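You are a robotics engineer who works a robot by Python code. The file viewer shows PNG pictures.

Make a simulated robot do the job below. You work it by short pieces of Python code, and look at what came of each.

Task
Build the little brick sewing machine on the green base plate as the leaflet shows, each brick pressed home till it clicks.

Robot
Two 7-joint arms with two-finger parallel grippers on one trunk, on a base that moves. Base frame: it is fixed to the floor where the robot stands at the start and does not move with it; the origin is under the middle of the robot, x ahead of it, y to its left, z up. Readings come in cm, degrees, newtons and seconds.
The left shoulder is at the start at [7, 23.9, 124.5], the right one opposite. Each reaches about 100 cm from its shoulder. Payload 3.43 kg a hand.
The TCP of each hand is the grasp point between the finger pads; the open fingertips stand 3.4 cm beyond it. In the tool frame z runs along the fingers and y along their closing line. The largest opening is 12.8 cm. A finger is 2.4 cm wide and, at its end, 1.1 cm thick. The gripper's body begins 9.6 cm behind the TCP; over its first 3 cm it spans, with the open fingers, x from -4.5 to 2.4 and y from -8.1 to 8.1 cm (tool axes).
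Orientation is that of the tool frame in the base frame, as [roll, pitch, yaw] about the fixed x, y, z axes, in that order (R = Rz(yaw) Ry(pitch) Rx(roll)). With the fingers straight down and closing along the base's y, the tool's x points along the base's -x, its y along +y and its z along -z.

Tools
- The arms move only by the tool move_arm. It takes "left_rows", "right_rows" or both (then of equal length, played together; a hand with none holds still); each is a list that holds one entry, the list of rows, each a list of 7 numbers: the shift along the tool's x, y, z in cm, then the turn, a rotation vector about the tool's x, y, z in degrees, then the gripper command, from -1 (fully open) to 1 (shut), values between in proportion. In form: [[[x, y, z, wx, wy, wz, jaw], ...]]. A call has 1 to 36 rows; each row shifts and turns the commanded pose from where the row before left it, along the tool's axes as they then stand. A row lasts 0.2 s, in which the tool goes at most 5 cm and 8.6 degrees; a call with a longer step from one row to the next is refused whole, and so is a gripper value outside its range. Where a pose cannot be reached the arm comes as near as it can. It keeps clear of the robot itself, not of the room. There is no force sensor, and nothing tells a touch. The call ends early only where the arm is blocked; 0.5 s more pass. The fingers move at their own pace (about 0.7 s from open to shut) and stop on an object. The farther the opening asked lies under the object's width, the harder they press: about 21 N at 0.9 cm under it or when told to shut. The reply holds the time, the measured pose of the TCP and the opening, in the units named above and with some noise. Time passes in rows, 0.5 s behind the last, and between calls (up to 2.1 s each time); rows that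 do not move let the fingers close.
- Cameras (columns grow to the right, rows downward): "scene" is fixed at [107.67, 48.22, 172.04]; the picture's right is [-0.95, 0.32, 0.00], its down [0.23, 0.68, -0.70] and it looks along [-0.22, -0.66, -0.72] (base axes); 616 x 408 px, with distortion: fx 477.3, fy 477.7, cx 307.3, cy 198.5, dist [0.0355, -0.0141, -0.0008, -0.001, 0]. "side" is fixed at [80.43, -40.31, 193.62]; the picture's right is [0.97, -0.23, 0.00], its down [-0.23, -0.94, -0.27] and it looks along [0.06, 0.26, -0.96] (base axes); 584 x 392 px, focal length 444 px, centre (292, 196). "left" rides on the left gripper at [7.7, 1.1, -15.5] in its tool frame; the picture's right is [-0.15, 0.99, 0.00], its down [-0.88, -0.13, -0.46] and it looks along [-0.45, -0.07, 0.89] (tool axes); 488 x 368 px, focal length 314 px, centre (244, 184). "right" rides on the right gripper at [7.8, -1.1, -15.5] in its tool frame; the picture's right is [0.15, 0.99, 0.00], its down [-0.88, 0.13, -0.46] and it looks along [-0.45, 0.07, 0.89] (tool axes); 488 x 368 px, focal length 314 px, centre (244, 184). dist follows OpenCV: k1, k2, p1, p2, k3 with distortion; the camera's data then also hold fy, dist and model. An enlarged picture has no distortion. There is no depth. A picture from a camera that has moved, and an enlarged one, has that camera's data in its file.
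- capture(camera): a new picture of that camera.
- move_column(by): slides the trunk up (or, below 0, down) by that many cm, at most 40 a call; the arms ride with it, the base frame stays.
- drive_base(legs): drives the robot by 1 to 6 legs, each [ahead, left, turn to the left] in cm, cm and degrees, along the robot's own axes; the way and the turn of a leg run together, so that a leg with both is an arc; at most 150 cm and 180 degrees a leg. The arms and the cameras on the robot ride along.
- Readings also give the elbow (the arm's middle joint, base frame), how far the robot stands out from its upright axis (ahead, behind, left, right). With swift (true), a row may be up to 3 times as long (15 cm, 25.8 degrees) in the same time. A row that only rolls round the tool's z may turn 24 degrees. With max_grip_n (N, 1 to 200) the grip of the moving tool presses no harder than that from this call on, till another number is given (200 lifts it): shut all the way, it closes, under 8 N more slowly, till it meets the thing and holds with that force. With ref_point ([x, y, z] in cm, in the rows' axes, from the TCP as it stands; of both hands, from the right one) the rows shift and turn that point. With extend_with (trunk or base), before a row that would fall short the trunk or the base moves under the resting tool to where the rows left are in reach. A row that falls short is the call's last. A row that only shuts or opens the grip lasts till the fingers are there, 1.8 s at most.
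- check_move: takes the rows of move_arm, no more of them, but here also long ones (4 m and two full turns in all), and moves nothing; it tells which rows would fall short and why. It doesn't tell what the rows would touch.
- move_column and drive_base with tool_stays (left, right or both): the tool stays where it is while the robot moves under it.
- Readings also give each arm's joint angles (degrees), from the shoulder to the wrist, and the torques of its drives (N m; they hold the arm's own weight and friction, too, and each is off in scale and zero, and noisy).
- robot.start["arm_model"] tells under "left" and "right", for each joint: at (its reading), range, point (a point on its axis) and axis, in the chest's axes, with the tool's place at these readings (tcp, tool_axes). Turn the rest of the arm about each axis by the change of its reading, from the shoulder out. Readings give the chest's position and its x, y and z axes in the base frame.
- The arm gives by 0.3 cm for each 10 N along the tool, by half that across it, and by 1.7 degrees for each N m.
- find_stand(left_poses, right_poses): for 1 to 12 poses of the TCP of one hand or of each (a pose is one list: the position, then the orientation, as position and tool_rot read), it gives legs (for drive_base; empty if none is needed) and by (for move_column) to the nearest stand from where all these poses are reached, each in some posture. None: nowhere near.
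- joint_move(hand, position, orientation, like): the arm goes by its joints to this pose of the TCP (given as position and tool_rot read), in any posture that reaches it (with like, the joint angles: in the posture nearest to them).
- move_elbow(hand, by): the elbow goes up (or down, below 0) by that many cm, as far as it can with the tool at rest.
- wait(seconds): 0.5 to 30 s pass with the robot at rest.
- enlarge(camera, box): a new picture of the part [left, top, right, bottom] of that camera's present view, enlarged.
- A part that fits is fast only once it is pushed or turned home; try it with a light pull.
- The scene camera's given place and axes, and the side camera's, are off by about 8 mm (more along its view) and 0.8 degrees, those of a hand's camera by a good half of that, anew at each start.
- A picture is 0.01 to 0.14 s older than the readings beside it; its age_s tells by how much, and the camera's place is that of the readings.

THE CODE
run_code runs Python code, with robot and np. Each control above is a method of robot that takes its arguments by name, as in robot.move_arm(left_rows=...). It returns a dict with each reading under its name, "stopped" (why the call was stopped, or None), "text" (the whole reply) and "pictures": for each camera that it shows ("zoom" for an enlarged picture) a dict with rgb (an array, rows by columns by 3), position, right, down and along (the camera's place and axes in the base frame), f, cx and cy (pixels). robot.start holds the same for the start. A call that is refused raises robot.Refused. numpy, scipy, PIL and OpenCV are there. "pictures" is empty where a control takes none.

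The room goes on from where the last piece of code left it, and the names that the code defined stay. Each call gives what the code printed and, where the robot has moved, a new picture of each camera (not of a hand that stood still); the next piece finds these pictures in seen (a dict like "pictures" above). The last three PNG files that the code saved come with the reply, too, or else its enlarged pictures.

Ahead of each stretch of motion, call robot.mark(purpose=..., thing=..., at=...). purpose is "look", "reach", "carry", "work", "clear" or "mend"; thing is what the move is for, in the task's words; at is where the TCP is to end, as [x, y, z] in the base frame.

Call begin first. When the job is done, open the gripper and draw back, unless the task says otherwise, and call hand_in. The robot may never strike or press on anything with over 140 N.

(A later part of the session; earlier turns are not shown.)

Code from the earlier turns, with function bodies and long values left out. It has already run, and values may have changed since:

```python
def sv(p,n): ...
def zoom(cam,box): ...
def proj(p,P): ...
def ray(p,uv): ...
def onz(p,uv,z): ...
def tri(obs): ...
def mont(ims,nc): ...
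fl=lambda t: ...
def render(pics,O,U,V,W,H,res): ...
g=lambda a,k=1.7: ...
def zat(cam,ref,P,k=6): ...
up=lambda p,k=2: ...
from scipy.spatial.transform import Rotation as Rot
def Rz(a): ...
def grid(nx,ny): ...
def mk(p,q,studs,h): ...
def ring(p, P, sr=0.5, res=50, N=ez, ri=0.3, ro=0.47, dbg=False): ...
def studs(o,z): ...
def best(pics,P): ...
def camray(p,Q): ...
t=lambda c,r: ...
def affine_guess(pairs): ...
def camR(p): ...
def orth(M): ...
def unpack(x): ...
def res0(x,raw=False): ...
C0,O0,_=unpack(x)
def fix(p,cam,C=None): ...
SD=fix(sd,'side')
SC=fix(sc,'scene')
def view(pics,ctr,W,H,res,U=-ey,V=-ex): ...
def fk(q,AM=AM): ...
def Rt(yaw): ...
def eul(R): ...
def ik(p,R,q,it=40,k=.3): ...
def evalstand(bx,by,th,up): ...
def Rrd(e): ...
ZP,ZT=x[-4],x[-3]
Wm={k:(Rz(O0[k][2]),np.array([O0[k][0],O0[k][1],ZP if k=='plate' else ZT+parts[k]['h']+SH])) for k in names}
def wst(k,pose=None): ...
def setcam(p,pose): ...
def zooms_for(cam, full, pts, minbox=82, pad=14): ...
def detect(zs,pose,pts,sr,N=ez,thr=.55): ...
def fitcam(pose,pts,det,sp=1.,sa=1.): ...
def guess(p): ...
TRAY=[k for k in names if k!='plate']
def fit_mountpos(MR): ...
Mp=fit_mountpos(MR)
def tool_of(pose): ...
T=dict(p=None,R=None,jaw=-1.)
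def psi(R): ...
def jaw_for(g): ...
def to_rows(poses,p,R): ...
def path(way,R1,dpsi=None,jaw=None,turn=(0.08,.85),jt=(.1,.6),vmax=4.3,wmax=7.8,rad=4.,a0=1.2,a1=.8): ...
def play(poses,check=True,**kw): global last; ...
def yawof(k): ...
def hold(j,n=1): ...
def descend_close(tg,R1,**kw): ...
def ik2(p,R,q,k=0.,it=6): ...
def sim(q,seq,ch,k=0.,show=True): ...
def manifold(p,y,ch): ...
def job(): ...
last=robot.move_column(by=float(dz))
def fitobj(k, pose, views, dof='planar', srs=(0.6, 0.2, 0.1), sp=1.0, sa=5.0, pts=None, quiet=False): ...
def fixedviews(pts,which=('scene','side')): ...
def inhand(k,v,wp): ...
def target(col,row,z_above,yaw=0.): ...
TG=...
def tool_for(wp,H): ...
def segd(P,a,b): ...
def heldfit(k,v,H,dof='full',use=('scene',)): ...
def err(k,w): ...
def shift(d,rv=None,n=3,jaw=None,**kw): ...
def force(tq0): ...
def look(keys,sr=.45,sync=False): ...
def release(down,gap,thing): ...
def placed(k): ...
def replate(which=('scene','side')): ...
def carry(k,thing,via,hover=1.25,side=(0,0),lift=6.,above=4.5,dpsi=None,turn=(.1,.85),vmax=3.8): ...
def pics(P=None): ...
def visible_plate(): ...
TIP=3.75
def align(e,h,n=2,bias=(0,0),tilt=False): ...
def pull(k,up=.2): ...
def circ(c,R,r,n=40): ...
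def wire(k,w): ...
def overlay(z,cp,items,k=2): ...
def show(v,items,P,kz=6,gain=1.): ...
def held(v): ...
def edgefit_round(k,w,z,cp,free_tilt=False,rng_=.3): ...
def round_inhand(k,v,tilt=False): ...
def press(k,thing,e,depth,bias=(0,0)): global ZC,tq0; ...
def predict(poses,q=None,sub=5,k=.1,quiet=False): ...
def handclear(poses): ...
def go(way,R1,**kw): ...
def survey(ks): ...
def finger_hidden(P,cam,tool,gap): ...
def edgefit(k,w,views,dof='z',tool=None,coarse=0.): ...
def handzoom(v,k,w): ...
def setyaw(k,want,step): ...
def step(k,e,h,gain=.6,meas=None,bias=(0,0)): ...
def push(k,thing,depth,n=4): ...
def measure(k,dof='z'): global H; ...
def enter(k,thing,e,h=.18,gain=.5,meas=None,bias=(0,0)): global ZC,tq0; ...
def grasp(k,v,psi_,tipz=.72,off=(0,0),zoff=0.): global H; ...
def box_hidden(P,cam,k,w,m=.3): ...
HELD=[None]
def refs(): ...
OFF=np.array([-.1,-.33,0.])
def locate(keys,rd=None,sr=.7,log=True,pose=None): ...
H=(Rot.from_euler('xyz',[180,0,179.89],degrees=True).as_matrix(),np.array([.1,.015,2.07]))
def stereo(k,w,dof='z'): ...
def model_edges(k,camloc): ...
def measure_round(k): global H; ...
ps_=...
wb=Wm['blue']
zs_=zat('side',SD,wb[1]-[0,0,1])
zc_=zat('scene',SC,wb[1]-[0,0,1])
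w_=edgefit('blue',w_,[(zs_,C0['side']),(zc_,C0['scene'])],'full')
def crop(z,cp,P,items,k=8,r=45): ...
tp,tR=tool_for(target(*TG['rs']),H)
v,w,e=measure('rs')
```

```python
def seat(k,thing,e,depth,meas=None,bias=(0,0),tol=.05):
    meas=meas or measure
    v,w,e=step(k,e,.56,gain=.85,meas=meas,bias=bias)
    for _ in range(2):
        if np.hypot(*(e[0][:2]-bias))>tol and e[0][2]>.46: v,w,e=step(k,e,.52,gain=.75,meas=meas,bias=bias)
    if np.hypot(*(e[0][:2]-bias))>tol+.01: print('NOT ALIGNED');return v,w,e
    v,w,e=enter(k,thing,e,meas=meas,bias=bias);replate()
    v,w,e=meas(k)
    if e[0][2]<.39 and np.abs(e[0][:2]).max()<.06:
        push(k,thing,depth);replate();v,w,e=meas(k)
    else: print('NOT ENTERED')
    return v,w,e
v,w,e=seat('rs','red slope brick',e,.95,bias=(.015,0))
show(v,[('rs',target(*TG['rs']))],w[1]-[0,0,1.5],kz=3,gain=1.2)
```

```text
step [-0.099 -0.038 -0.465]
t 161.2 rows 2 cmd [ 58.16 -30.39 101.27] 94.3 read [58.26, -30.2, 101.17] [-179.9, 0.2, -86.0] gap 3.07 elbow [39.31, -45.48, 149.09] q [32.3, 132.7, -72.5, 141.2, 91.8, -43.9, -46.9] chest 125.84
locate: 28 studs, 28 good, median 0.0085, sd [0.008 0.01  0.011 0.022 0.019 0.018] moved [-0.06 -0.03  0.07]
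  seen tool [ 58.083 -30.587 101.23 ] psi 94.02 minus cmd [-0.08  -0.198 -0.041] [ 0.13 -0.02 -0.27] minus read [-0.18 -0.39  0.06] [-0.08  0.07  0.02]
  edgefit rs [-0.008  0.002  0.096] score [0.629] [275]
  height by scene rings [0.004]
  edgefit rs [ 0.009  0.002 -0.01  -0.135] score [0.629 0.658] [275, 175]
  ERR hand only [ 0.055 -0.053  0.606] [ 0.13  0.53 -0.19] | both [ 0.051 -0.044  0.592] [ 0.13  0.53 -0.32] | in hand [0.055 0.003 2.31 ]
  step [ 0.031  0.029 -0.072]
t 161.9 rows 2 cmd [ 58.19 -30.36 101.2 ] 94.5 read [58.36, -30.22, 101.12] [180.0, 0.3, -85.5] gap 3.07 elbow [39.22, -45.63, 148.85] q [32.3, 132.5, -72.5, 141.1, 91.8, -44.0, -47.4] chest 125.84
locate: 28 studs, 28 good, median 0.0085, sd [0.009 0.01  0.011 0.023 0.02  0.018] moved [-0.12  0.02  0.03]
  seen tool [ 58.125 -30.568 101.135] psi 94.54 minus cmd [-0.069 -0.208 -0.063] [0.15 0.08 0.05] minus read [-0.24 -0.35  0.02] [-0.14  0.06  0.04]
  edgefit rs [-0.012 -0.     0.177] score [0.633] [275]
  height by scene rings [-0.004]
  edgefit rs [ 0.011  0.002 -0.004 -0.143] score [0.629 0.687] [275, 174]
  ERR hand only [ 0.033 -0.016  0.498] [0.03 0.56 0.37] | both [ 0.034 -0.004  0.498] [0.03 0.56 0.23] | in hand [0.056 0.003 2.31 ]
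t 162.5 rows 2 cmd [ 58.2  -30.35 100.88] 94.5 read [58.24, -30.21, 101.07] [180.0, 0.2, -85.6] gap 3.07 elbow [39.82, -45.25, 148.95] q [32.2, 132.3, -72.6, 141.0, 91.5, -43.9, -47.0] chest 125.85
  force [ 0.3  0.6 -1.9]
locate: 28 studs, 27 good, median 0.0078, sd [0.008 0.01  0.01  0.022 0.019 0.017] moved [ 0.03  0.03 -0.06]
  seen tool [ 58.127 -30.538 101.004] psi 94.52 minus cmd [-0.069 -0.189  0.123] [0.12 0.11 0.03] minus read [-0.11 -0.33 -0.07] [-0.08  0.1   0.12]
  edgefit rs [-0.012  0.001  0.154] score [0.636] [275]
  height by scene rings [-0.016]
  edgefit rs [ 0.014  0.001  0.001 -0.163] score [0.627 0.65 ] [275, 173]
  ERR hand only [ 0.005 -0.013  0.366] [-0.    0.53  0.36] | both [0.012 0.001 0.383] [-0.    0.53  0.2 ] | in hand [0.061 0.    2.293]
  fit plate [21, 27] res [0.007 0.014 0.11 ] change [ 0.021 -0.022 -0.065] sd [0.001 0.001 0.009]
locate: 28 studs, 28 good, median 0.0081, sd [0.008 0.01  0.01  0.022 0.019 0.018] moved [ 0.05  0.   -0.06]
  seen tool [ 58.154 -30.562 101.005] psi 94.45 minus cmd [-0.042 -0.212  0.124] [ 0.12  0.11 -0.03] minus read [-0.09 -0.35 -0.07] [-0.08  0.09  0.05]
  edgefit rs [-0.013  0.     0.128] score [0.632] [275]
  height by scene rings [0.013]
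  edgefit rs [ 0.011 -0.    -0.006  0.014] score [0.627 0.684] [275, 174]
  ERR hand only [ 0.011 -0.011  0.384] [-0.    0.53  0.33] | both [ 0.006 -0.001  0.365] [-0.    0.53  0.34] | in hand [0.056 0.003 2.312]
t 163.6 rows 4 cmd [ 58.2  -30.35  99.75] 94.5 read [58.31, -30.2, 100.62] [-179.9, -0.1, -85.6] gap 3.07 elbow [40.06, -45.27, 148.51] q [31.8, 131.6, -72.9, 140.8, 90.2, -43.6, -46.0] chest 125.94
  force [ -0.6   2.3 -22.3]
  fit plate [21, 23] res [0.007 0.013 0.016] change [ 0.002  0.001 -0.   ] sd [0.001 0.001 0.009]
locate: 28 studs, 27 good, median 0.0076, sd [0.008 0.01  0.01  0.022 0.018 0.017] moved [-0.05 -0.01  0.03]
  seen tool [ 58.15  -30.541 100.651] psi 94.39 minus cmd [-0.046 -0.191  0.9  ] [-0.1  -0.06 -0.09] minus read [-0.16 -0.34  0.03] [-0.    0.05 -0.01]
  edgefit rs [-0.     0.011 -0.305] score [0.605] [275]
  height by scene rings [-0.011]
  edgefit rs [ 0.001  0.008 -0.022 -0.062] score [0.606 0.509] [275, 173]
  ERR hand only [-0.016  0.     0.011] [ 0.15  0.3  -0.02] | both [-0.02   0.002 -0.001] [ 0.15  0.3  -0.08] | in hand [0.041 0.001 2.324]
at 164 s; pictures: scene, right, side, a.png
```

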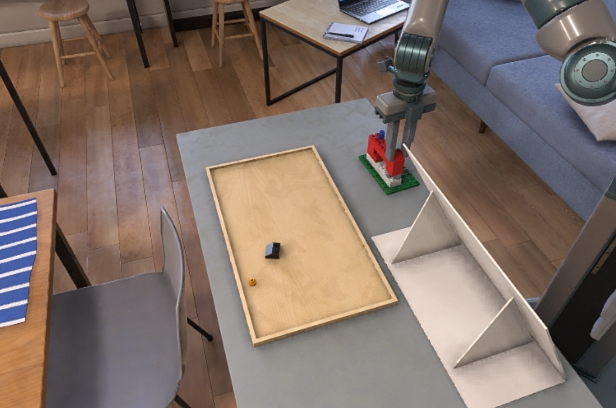

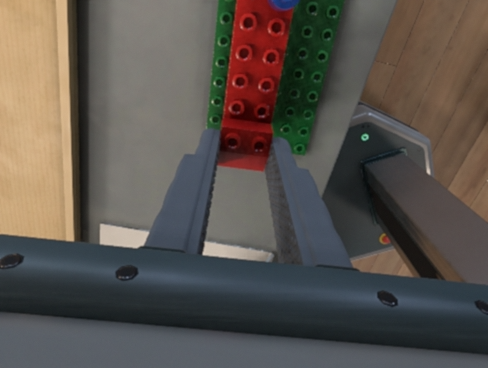

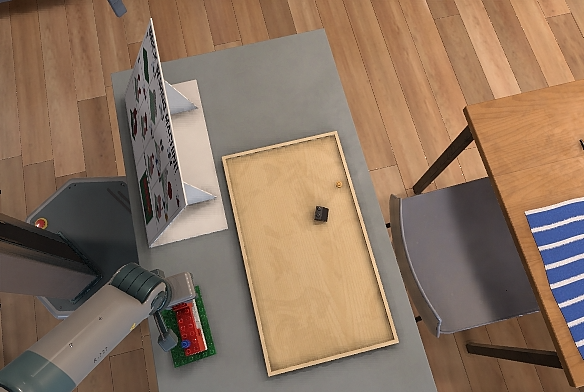

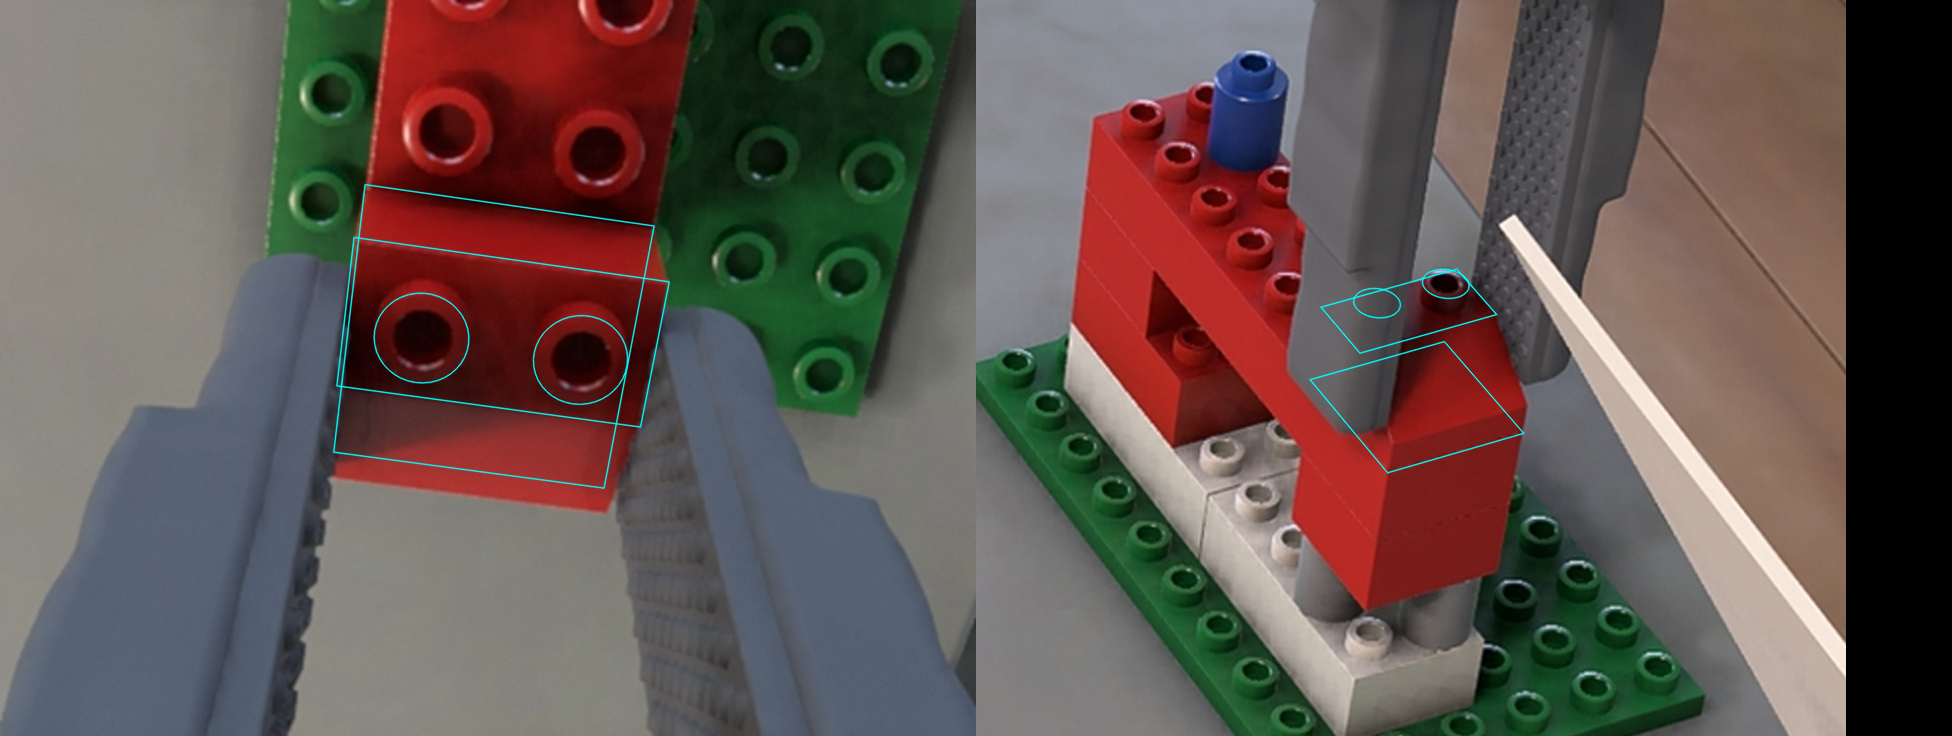

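```python
lift=pull('rs',.17)
if lift>.05:
    release(.19,4.8,'red slope brick');placed('rs');HELD[0]=None
    c=Wm['bs'][1];ps_=yawof('bs')+180
    robot.mark(purpose='reach',thing='black slope brick',at=[c[0],c[1],93.])
    go([T['p']+[0,0,4.5],[76,-29,105],[c[0]-.5,c[1]-.5,103],np.array([c[0]+.1,c[1],96.2])],Rt(ps_),rad=[2,10,4],turn=(.1,.9))
    v=look(TRAY);replate();survey(['r8','blue','rs'])
pics()
```

```text
t 164.8 rows 3 cmd [ 58.2  -30.35 100.87] 94.5 read [58.35, -30.19, 100.77] [180.0, 0.1, -85.5] gap 3.07 elbow [39.88, -45.28, 148.88] q [31.9, 132.0, -72.7, 141.0, 90.9, -43.6, -46.6] chest 125.89
  fit plate [21, 24] res [0.006 0.01  0.13 ] change [ 0.06  -0.004  0.056  0.012  0.343  0.084] sd [0.001 0.001 0.003 0.028 0.029 0.01 ]
  PULL: plate under the part rose by 0.05 force [-1.4 -0.   5.3]
at 165 s; pictures: scene, side, a.png
```

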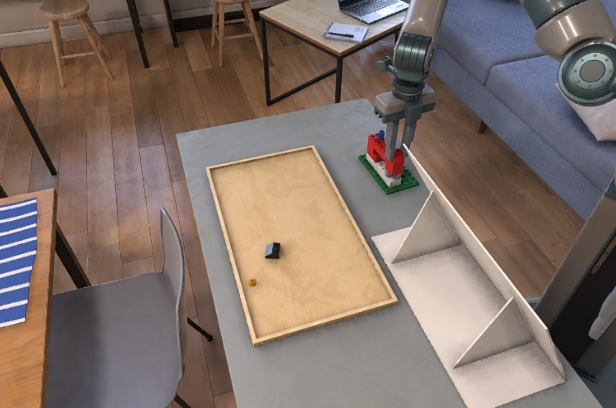

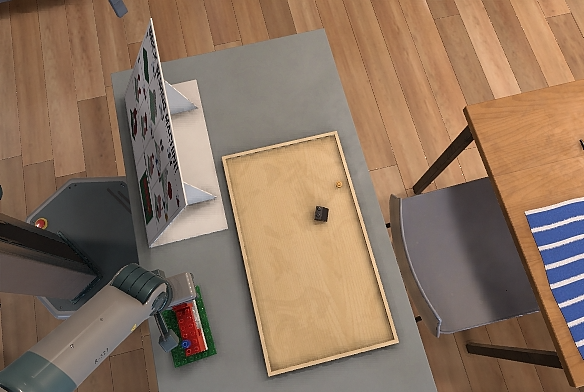

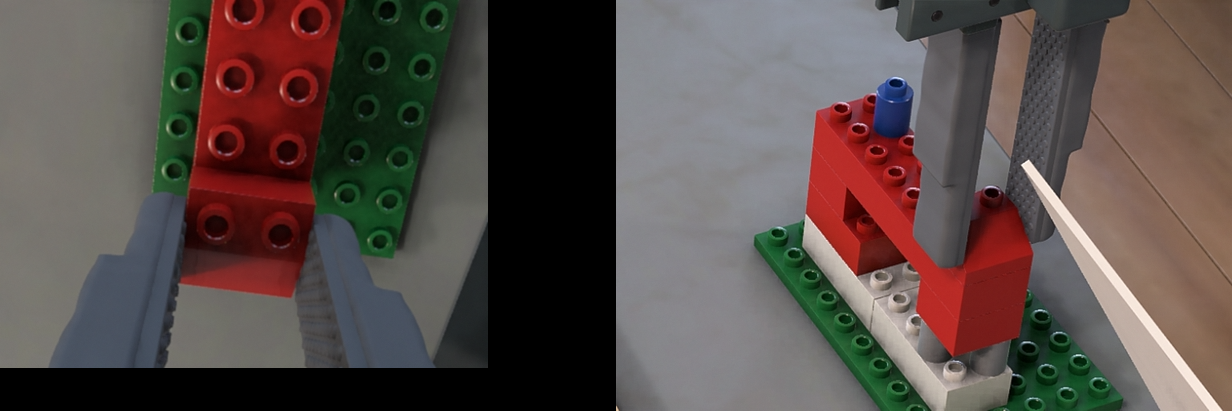

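```python
release(.15,4.8,'red slope brick');placed('rs');HELD[0]=None
c=Wm['bs'][1];ps_=yawof('bs')+180
robot.mark(purpose='reach',thing='black slope brick',at=[c[0],c[1],93.])
go([T['p']+[0,0,4.5],[76,-29,105],[c[0]-.5,c[1]-.5,103],np.array([c[0]+.1,c[1],96.2])],Rt(ps_),rad=[2,10,4],turn=(.1,.9))
v=look(TRAY);replate();survey(['r8','blue','rs'])
pics()
```

```text
t 165.4 rows 2 cmd [ 58.2  -30.35 100.72] 94.5 read [58.25, -30.15, 100.69] [179.9, 0.2, -85.5] gap 4.73 elbow [39.8, -45.43, 148.7] q [31.9, 131.8, -72.8, 140.8, 91.0, -43.5, -46.7] chest 125.91
predict: rows 16 err 0.0 max step 19 clear arm/hand [9.8 6.6] q end [  38.   66.  -24.   82.   69. -104. -123.] elbow [ 65. -35. 113.] margin [84. 12. 75.  3. 59.  5. 49.]
  hand clearance 6.4
t 169.9 rows 16 cmd [ 93.53 -17.81  96.2 ] 158.1 read [93.76, -17.76, 96.21] [-179.9, 0.4, -21.8] gap 4.73 elbow [64.98, -35.42, 114.81] q [40.2, 68.4, -28.6, 83.4, 72.1, -101.0, -121.1] chest 125.87
locate: 3 studs, 3 good, median 0.0019, sd [0.024 0.023 0.016 0.06  0.06  0.036] moved [-0.09  0.21 -0.1 ]
  seen tool [ 93.566 -17.877  96.111] psi 158.15 minus cmd [ 0.034 -0.07  -0.089] [ 0.23  0.34 -0.  ] minus read [-0.19 -0.12 -0.1 ] [-0.02  0.01 -0.05]
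  fit plate [21, 10] res [0.008 0.014 0.019] change [0.043 0.012 0.077] sd [0.001 0.001 0.011]
  survey r8 [9, 0] [-0.077  0.068  0.078] [ 0.    0.   -0.08]
  survey blue [1, 0] [0.045 0.021 0.036] [0. 0. 0.]
  survey rs [2, 0] [-0.059  0.082  0.086] [0.   0.   0.05]
at 170 s; pictures: scene, right, side, a.png
```

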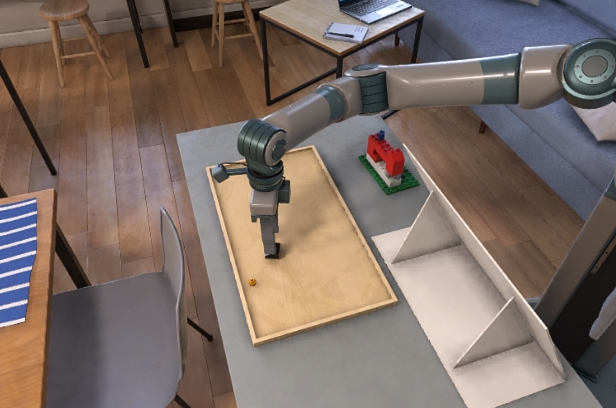

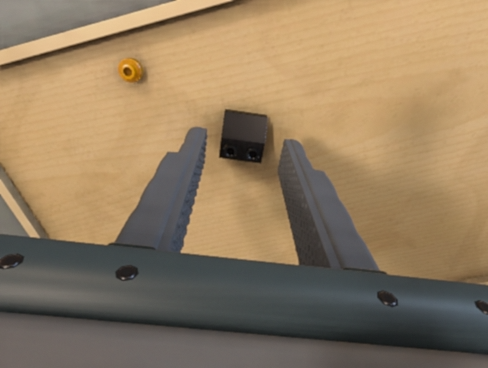

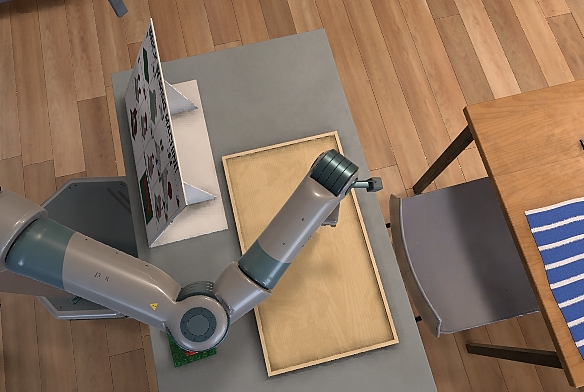

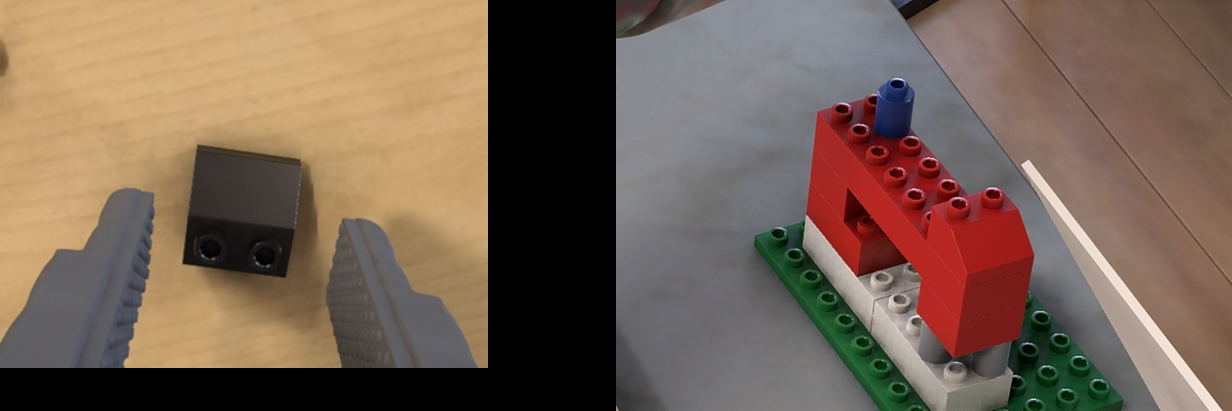

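```python
v=grasp('bs',v,ps_,tipz=.8);HELD[0]='bs'
print('by reading',np.array(last['right_position'])[2]-Wm['bs'][1][2])
hz=(handzoom(v,'bs',held(v)),v['pose'])
w_=edgefit('bs',held(v),[hz],'z',v['tool']);print('by size',(v['tool'][1].T@(w_[1]-v['tool'][0])).round(3))
wsn=edgefit('bs',Wm['bs'],[(zat('scene',SC,Wm['bs'][1]-[0,0,1]),C0['scene'])],'planar',v['tool'])
Wm['bs']=wsn;v2=look(['bs','yel'],sr=.3);print('by look',(v2['tool'][1].T@(wsn[1]-v2['tool'][0])).round(3))
show(v,[('bs',held(v))],held(v)[1]-[0,0,1],kz=4,gain=1.8)
```

```text
t 172.1 rows 5 cmd [ 93.4  -17.74  93.07] 158.1 read [93.37, -17.51, 93.08] [-180.0, 0.0, -21.8] gap 3.06 elbow [64.2, -35.63, 113.5] q [36.9, 68.1, -29.0, 83.5, 71.4, -97.3, -120.8] chest 125.87
locate: 1 studs, 1 good, median 0.0000, sd [0.031 0.197 0.461 0.06  0.06  0.06 ] moved [0.   0.07 0.03]
  seen tool [ 93.273 -17.77   93.109] psi 158.2 minus cmd [-0.125 -0.033  0.037] [ 0.   -0.    0.05] minus read [-0.1  -0.26  0.03] [ 0. -0. -0.]
  look not used
  edgefit bs [ 0.15  -0.067 -0.356] score [0.599] [275]
  in hand [0.164 0.007 2.18 ] [180.     0.     0.41]
by reading 2.276909174285862
  edgefit bs [-0.139  0.03  -0.301  0.356] score [0.687] [275]
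by size [0.024 0.031 2.481]
  edgefit bs [-0.055 -0.039  0.004] score [0.585] [133]
locate: 3 studs, 3 good, median 0.0033, sd [0.022 0.021 0.014 0.06  0.06  0.039] moved [0.01 0.05 0.05]
  seen tool [ 93.284 -17.792  93.129] psi 158.28 minus cmd [-0.114 -0.055  0.057] [ 0.03 -0.01  0.13] minus read [-0.09 -0.28  0.05] [ 0.03 -0.01  0.08]
by look [0.106 0.017 2.326]
at 172 s; pictures: scene, right, side, a.png
```

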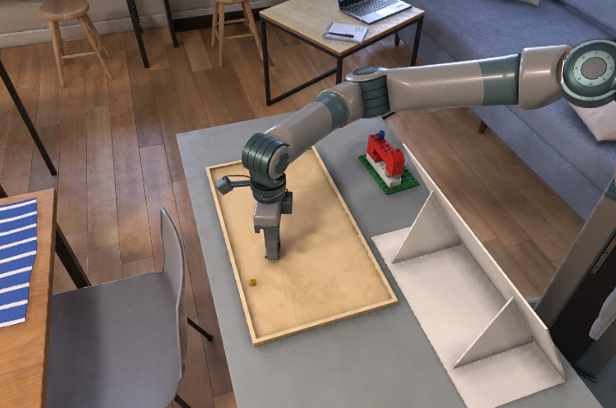

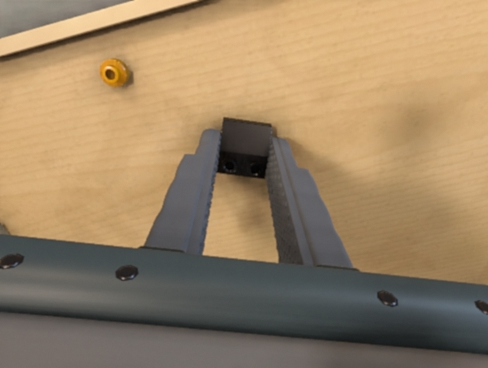

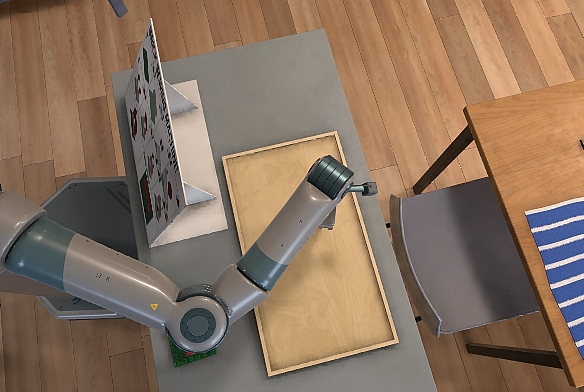

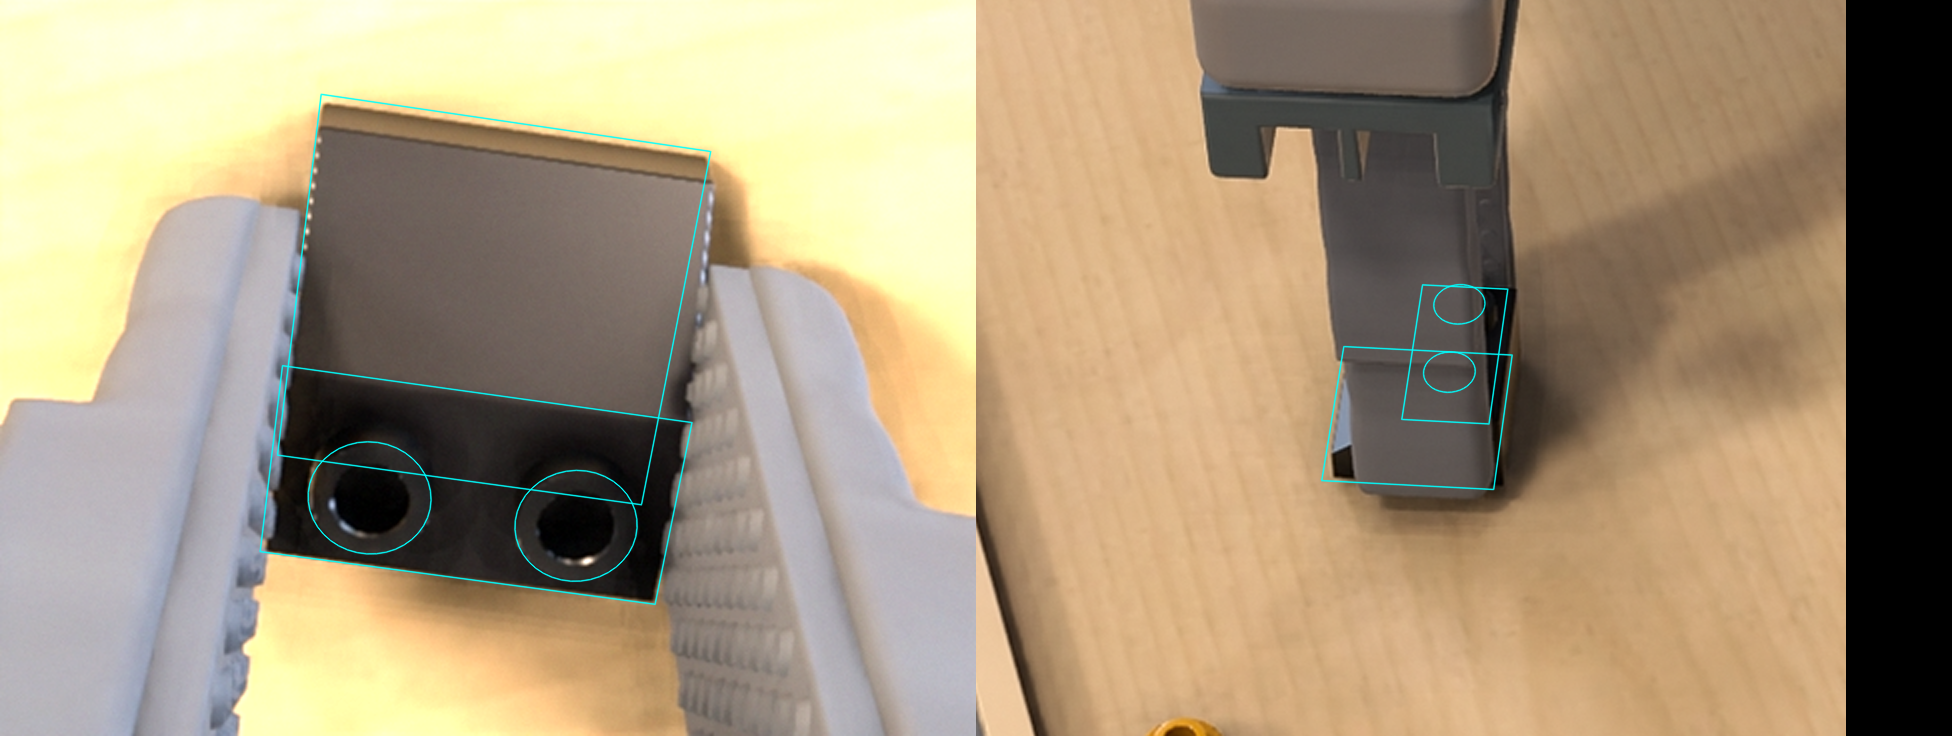

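```python
w_=edgefit('bs',wsn,[(handzoom(v2,'bs',wsn),v2['pose'])],'planar',v2['tool'],coarse=.08);H=inhand('bs',v2,w_);print(H[1].round(3),eul(H[0]).round(2))
def measure_hand(k):
    global H
    v=look(refs());w0=held(v);w=edgefit(k,w0,[(handzoom(v,k,w0),v['pose'])],'planar',v['tool'],coarse=.08)
    e=err(k,w);H=inhand(k,v,w);print('  ERR',*e,'| in hand',H[1].round(3));return v,w,e
BIAS=np.array([-.1,-.15,-.05])
tp,tR=tool_for(target(*TG['bs']),H);print(tp,psi(tR))
robot.mark(purpose='carry',thing='black slope brick',at=[*map(float,tp)])
hv=tp+[0,0,1.1]-BIAS+Wm['plate'][0]@[0,-.05,0]
ps=path([T['p']+[0,0,9],[74,-38,107],hv+[-.3,0,13],hv],Rt(psi(tR)),dpsi=psi(tR)-psi(T['R']),rad=[5,12,3.],vmax=3.6,a1=.5,turn=(.05,.8))
cl,_=predict(ps);print(handclear(ps));print(np.array([np.r_[p,psi(R)] for p,R,_ in ps[-12:]]).round(1))
assert cl[0]>3 and handclear(ps)>3
play(ps)
v,w,e=measure_hand('bs')
show(v,[('bs',w),('plate',Wm['plate'])],w[1]-[0,0,1.5],kz=3,gain=1.8)
```

```text
edgefit bs [-0.017  0.003 -0.047] score [0.655] [258]
[0.089 0.02  2.326] [179.97   0.     0.17]
[ 54.09076951 -38.94007448  92.97418543] 4.451799819817353
predict: rows 29 err 0.0 max step 9 clear arm/hand [10.5 10.1] q end [ 34. 131. -95. 134.  82. -31.  34.] elbow [ 39. -47. 147.] margin [91.  1. 52.  9. 51.  9. 51.]
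12.2
[[ 67.2 -38.  107.   35.1]
 [ 64.7 -38.3 107.1  27.3]
 [ 62.  -38.5 107.1  19.5]
 [ 58.9 -38.6 107.1  11.8]
 [ 55.4 -38.7 106.9   4.5]
 [ 53.9 -38.8 104.1   4.5]
 [ 54.  -38.8 101.2   4.5]
 [ 54.  -38.8  98.8   4.5]
 [ 54.1 -38.8  96.9   4.5]
 [ 54.1 -38.8  95.5   4.5]
 [ 54.1 -38.8  94.5   4.5]
 [ 54.1 -38.8  94.1   4.5]]
t 178.6 rows 29 cmd [ 54.14 -38.79  94.12] 4.5 read [54.21, -38.67, 93.85] [179.7, -0.2, -175.6] gap 3.06 elbow [40.32, -45.75, 147.82] q [30.1, 131.1, -94.0, 133.7, 82.7, -27.2, 34.0] chest 125.67
locate: 15 studs, 15 good, median 0.0060, sd [0.026 0.04  0.015 0.058 0.103 0.024] moved [-0.12 -0.    0.11]
  seen tool [ 53.98  -38.963  93.958] psi 4.58 minus cmd [-0.16  -0.169 -0.166] [0.34 0.22 0.12] minus read [-0.23 -0.29  0.11] [ 0.06 -0.    0.18]
  edgefit bs [0.02  0.014 0.434] score [0.604] [259]
  ERR [-0.013 -0.099  0.984] [-0.2   0.38  0.56] | in hand [0.068 0.032 2.326]
at 179 s; pictures: scene, right, side, a.png
```

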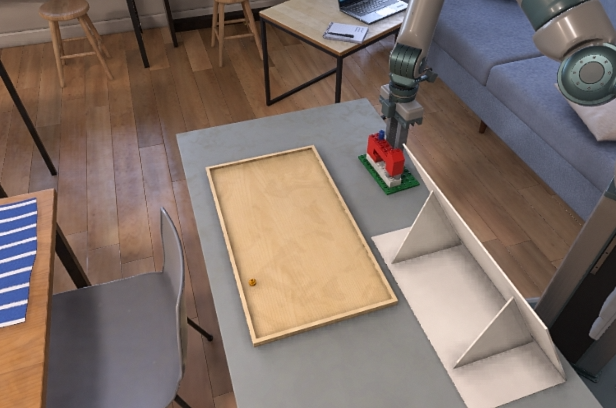

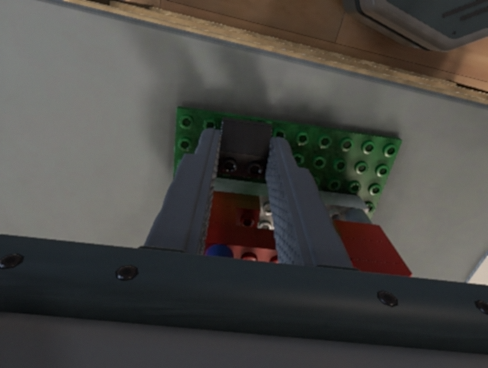

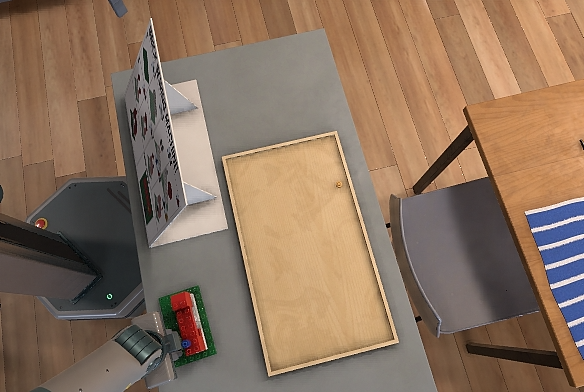

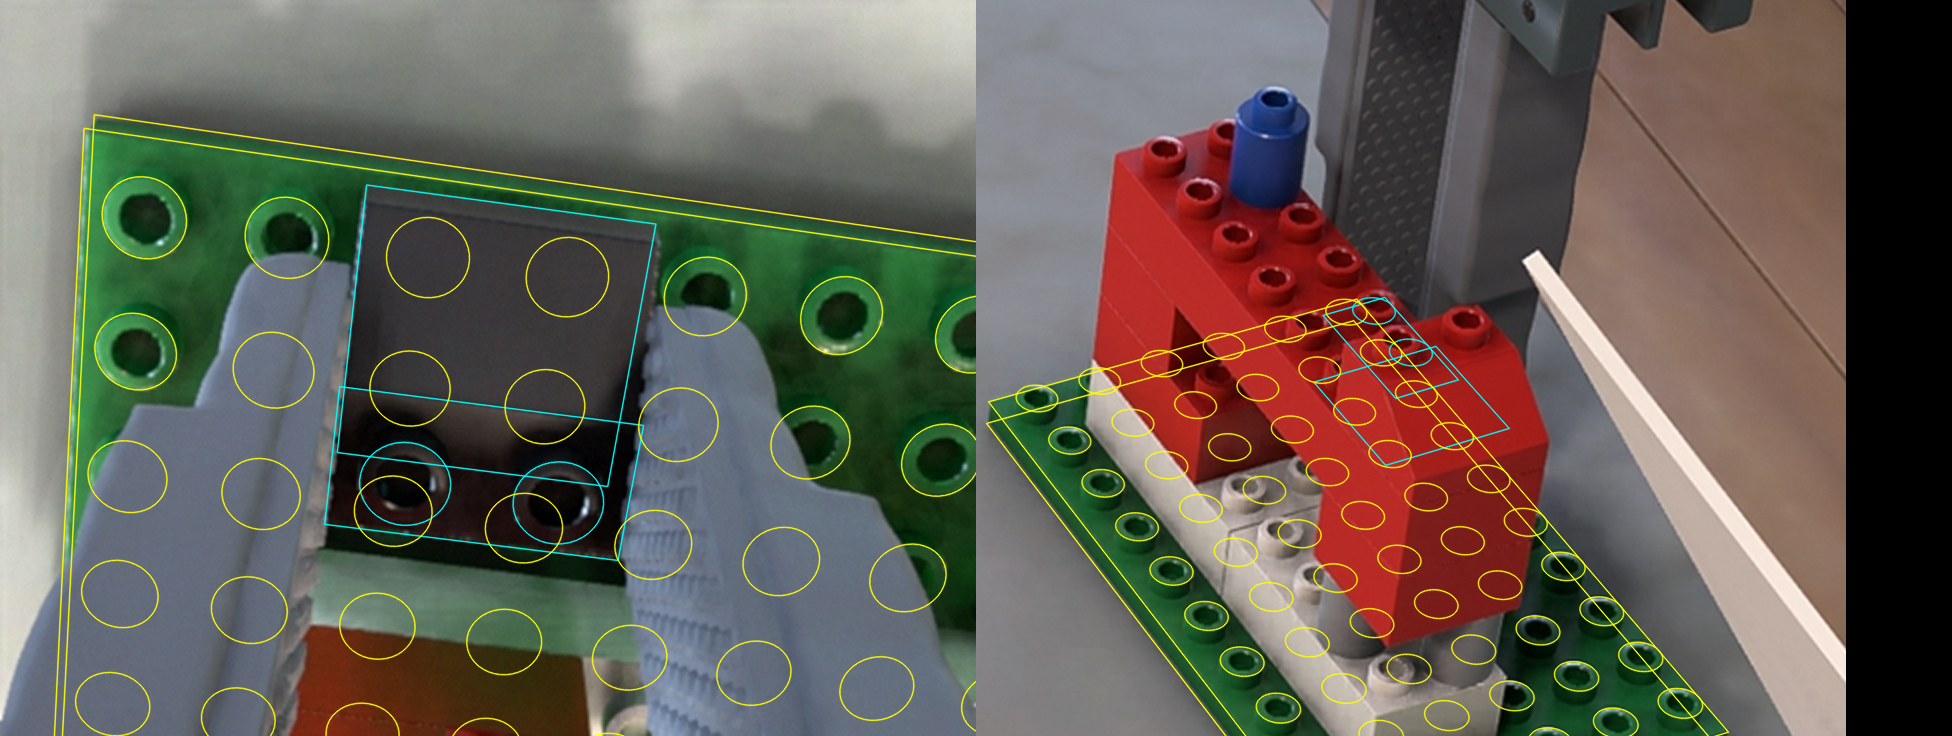

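```python
H=(Rot.from_euler('xyz',[179.97,0,.12],degrees=True).as_matrix(),np.array([.08,.018,2.326]))
replate()
def measure_fixedH(k):
    v=look(refs());w=held(v);w2=edgefit(k,w,[(handzoom(v,k,w),v['pose'])],'planar',v['tool']);e=err(k,w);print('  ERR',*e);return v,w,e
v,w,e=measure_fixedH('bs')
v,w,e=seat('bs','black slope brick',e,.95,meas=measure_fixedH,bias=(.012,.005))
show(v,[('bs',target(*TG['bs']))],w[1]-[0,0,1.5],kz=3,gain=1.8)
```

```text
fit plate [21, 26] res [0.008 0.016 0.022] change [ 0.006  0.005 -0.008] sd [0.001 0.001 0.009]
locate: 15 studs, 14 good, median 0.0052, sd [0.026 0.04  0.015 0.058 0.104 0.025] moved [-0.12  0.01  0.11]
  seen tool [ 53.986 -38.957  93.958] psi 4.57 minus cmd [-0.155 -0.164 -0.166] [0.34 0.22 0.12] minus read [-0.22 -0.29  0.11] [ 0.06 -0.    0.17]
  edgefit bs [0.01  0.015 0.354] score [0.61] [259]
  ERR [ 0.001 -0.111  0.985] [-0.19  0.38  0.18]
  step [ 0.099 -0.002 -0.425]
t 179.5 rows 2 cmd [ 54.24 -38.8   93.7 ] 4.5 read [54.25, -38.62, 93.68] [179.6, -0.2, -175.6] gap 3.06 elbow [40.2, -45.66, 147.49] q [30.2, 130.5, -94.2, 133.5, 82.0, -27.1, 34.7] chest 125.67
locate: 15 studs, 15 good, median 0.0063, sd [0.023 0.03  0.013 0.056 0.08  0.022] moved [-0.07 -0.03 -0.06]
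  seen tool [ 54.073 -38.953  93.622] psi 4.56 minus cmd [-0.167 -0.157 -0.077] [0.4  0.22 0.11] minus read [-0.18 -0.33 -0.06] [ 0.01 -0.01  0.16]
  edgefit bs [-0.008  0.021 -0.057] score [0.607] [259]
  ERR [ 0.002 -0.023  0.649] [-0.19  0.44  0.17]
t 180.2 rows 2 cmd [ 54.25 -38.8   93.23] 4.5 read [54.21, -38.57, 93.2] [179.8, -0.2, -175.6] gap 3.06 elbow [40.5, -46.1, 147.13] q [30.5, 130.0, -94.6, 133.4, 80.7, -27.1, 35.8] chest 125.68
  force [-2.   2.5 -0.2]
locate: 13 studs, 13 good, median 0.0051, sd [0.026 0.039 0.021 0.057 0.109 0.034] moved [ 0.07 -0.17  0.05]
  seen tool [ 54.156 -38.95   93.255] psi 4.69 minus cmd [-0.098 -0.15   0.025] [0.48 0.28 0.24] minus read [-0.05 -0.38  0.06] [0.3  0.06 0.29]
  edgefit bs [-0.005  0.017  0.066] score [0.614] [259]
  ERR [0.001 0.058 0.282] [-0.24  0.53  0.3 ]
  fit plate [21, 27] res [0.008 0.016 0.109] change [-0.042 -0.016 -0.102] sd [0.001 0.001 0.009]
locate: 13 studs, 12 good, median 0.0059, sd [0.021 0.021 0.026 0.057 0.061 0.029] moved [-0.03 -0.07  0.16]
  seen tool [ 54.076 -38.961  93.358] psi 4.53 minus cmd [-0.178 -0.161  0.128] [0.15 0.21 0.08] minus read [-0.13 -0.39  0.16] [-0.04 -0.01  0.13]
  edgefit bs [-0.004  0.015  0.095] score [0.613] [259]
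  ERR [0.013 0.028 0.385] [-0.19  0.19  0.24]
t 181.3 rows 4 cmd [ 54.25 -38.8   92.1 ] 4.5 read [54.35, -38.71, 92.99] [180.0, 0.2, -175.4] gap 3.06 elbow [40.76, -46.2, 146.85] q [30.8, 129.3, -95.2, 133.2, 78.8, -27.0, 37.5] chest 125.7
  force [ -2.5   4.3 -21.8]
  fit plate [21, 26] res [0.009 0.017 0.112] change [-0.022  0.01   0.037] sd [0.001 0.001 0.009]
locate: 14 studs, 14 good, median 0.0063, sd [0.022 0.023 0.015 0.058 0.063 0.023] moved [-0.21  0.11 -0.09]
  seen tool [ 54.047 -38.915  92.902] psi 4.54 minus cmd [-0.208 -0.116  0.802] [ 0.1  -0.2   0.09] minus read [-0.3  -0.21 -0.09] [ 0.09 -0.   -0.06]
  edgefit bs [-0.001  0.015  0.061] score [0.588] [259]
  ERR [-0.022  0.037 -0.072] [0.21 0.12 0.21]
at 181 s; pictures: scene, right, side, a.png
```

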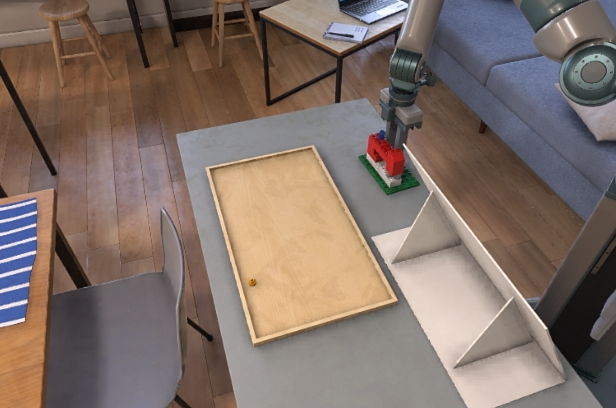

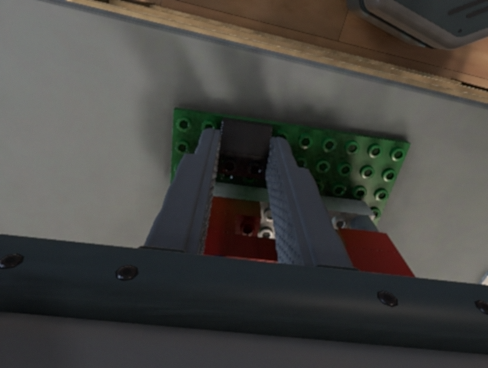

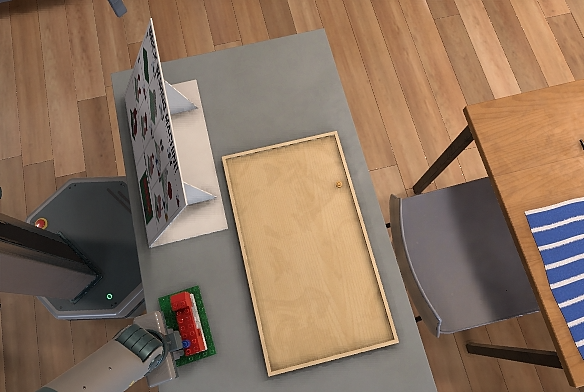

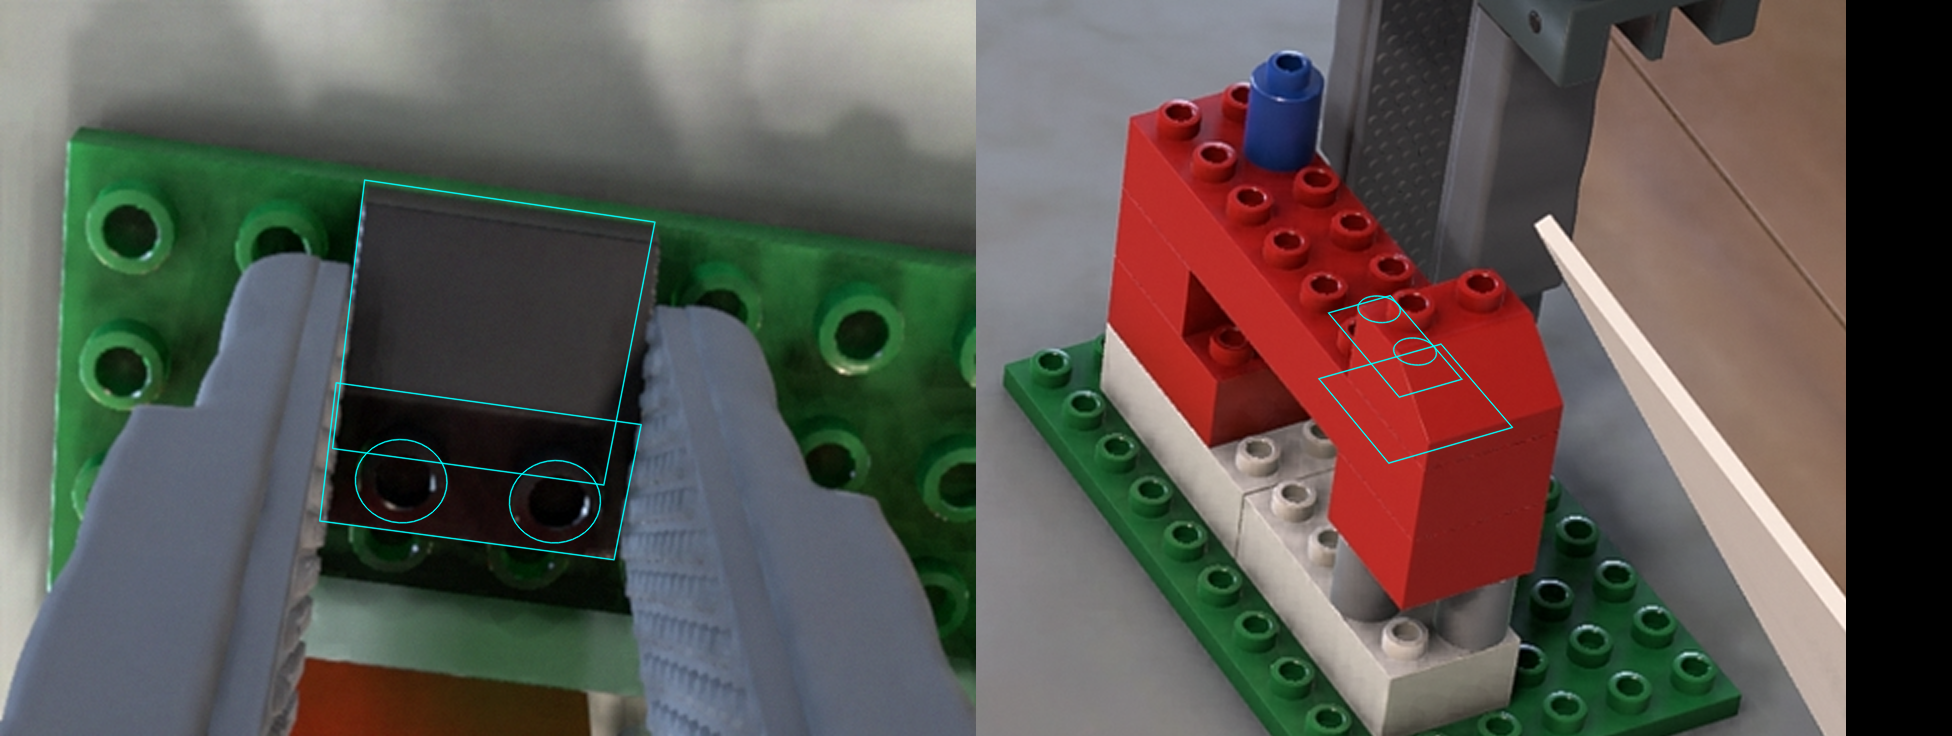

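```python
tp,_=tool_for(target(*TG['bs']),H);robot.mark(purpose='work',thing='black slope brick',at=[*map(float,tp)])
l=pull('bs',.12)
```

```text
t 182.5 rows 3 cmd [ 54.25 -38.8   93.17] 4.5 read [54.27, -38.6, 93.08] [180.0, -0.1, -175.4] gap 3.06 elbow [40.62, -46.34, 147.22] q [30.3, 129.7, -94.6, 133.5, 79.5, -27.2, 37.1] chest 125.76
  fit plate [21, 24] res [0.007 0.013 0.015] change [ 0.02  -0.015  0.182 -0.208  0.379  0.017] sd [0.001 0.001 0.003 0.029 0.03  0.01 ]
  PULL: plate under the part rose by 0.214 force [-1.7  1.6  6.5]
at 183 s; pictures: scene, side, 1730_zoom.png, 1731_zoom.png, 1732_zoom.png
```

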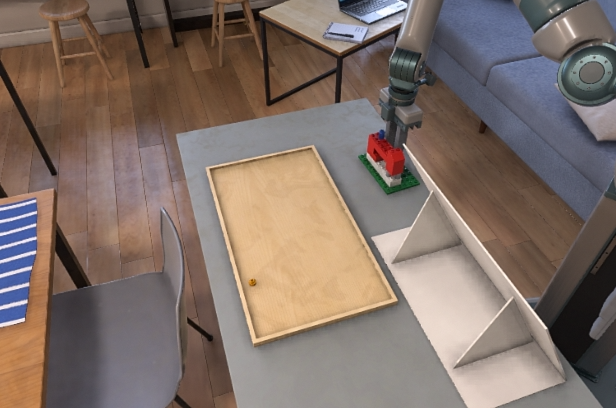

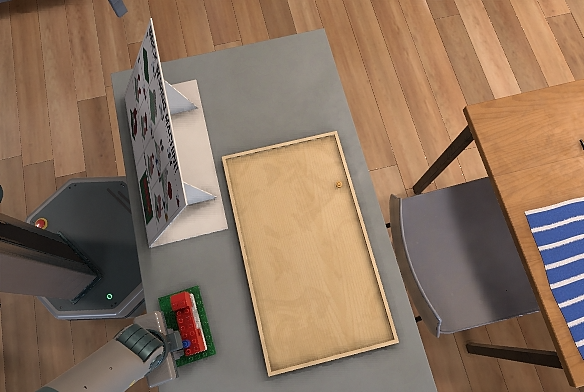

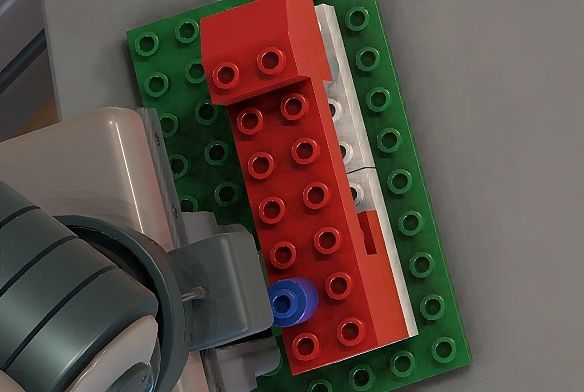

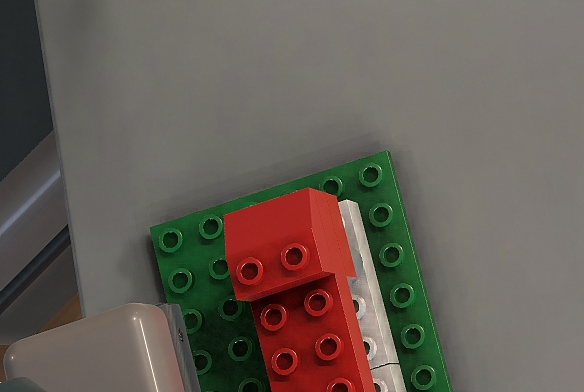

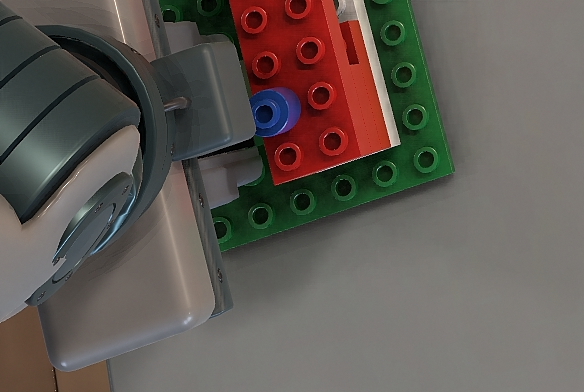

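```python
v,w,e=measure_fixedH('bs')
print(err('bs',w))
print(TIP, ZT, H)
```

```text
locate: 13 studs, 12 good, median 0.0049, sd [0.021 0.019 0.024 0.056 0.056 0.031] moved [-0.12 -0.01 -0.09]
  seen tool [ 54.05  -38.941  92.988] psi 4.54 minus cmd [-0.205 -0.142 -0.182] [0.02 0.1  0.09] minus read [-0.22 -0.34 -0.09] [ 0.03 -0.   -0.06]
  edgefit bs [-0.003  0.017  0.111] score [0.594] [259]
  ERR [0.006 0.026 0.015] [-0.09  0.06  0.21]
(array([0.006, 0.026, 0.015]), array([-0.09,  0.06,  0.21]))
3.75 88.43309082571413 (array([[ 0.99999781,  0.00209439,  0.0000011 ],
       [ 0.00209439, -0.99999767, -0.0005236 ],
       [ 0.        ,  0.0005236 , -0.99999986]]), array([0.08 , 0.018, 2.326]))
at 183 s; pictures: 1737_zoom.png, 1738_zoom.png, 1739_zoom.png
```

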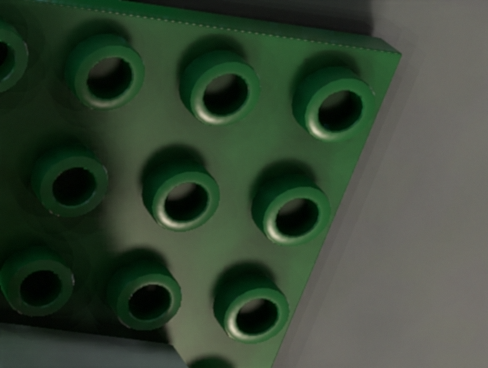

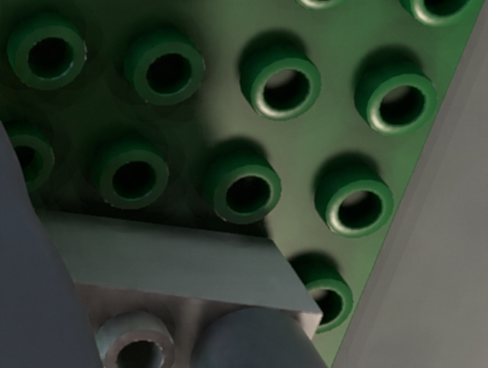

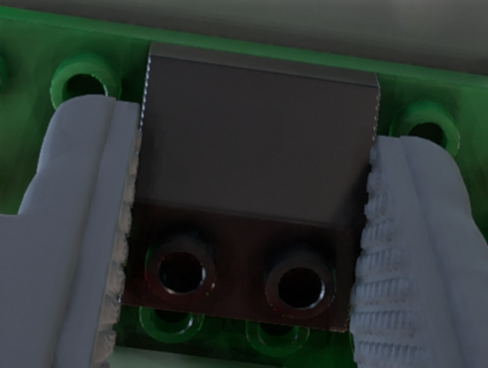

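```python
print(OFF,BIAS,Mp)
z1=zat('scene',SC,Wm['yel'][1]);z2=zat('side',SD,Wm['yel'][1])
```

```text
[-0.1  -0.33  0.  ] [-0.1  -0.15 -0.05] [  7.36007257  -1.07916305 -15.36670288]
at 183 s; pictures: 1740_zoom.png, 1741_zoom.png
```

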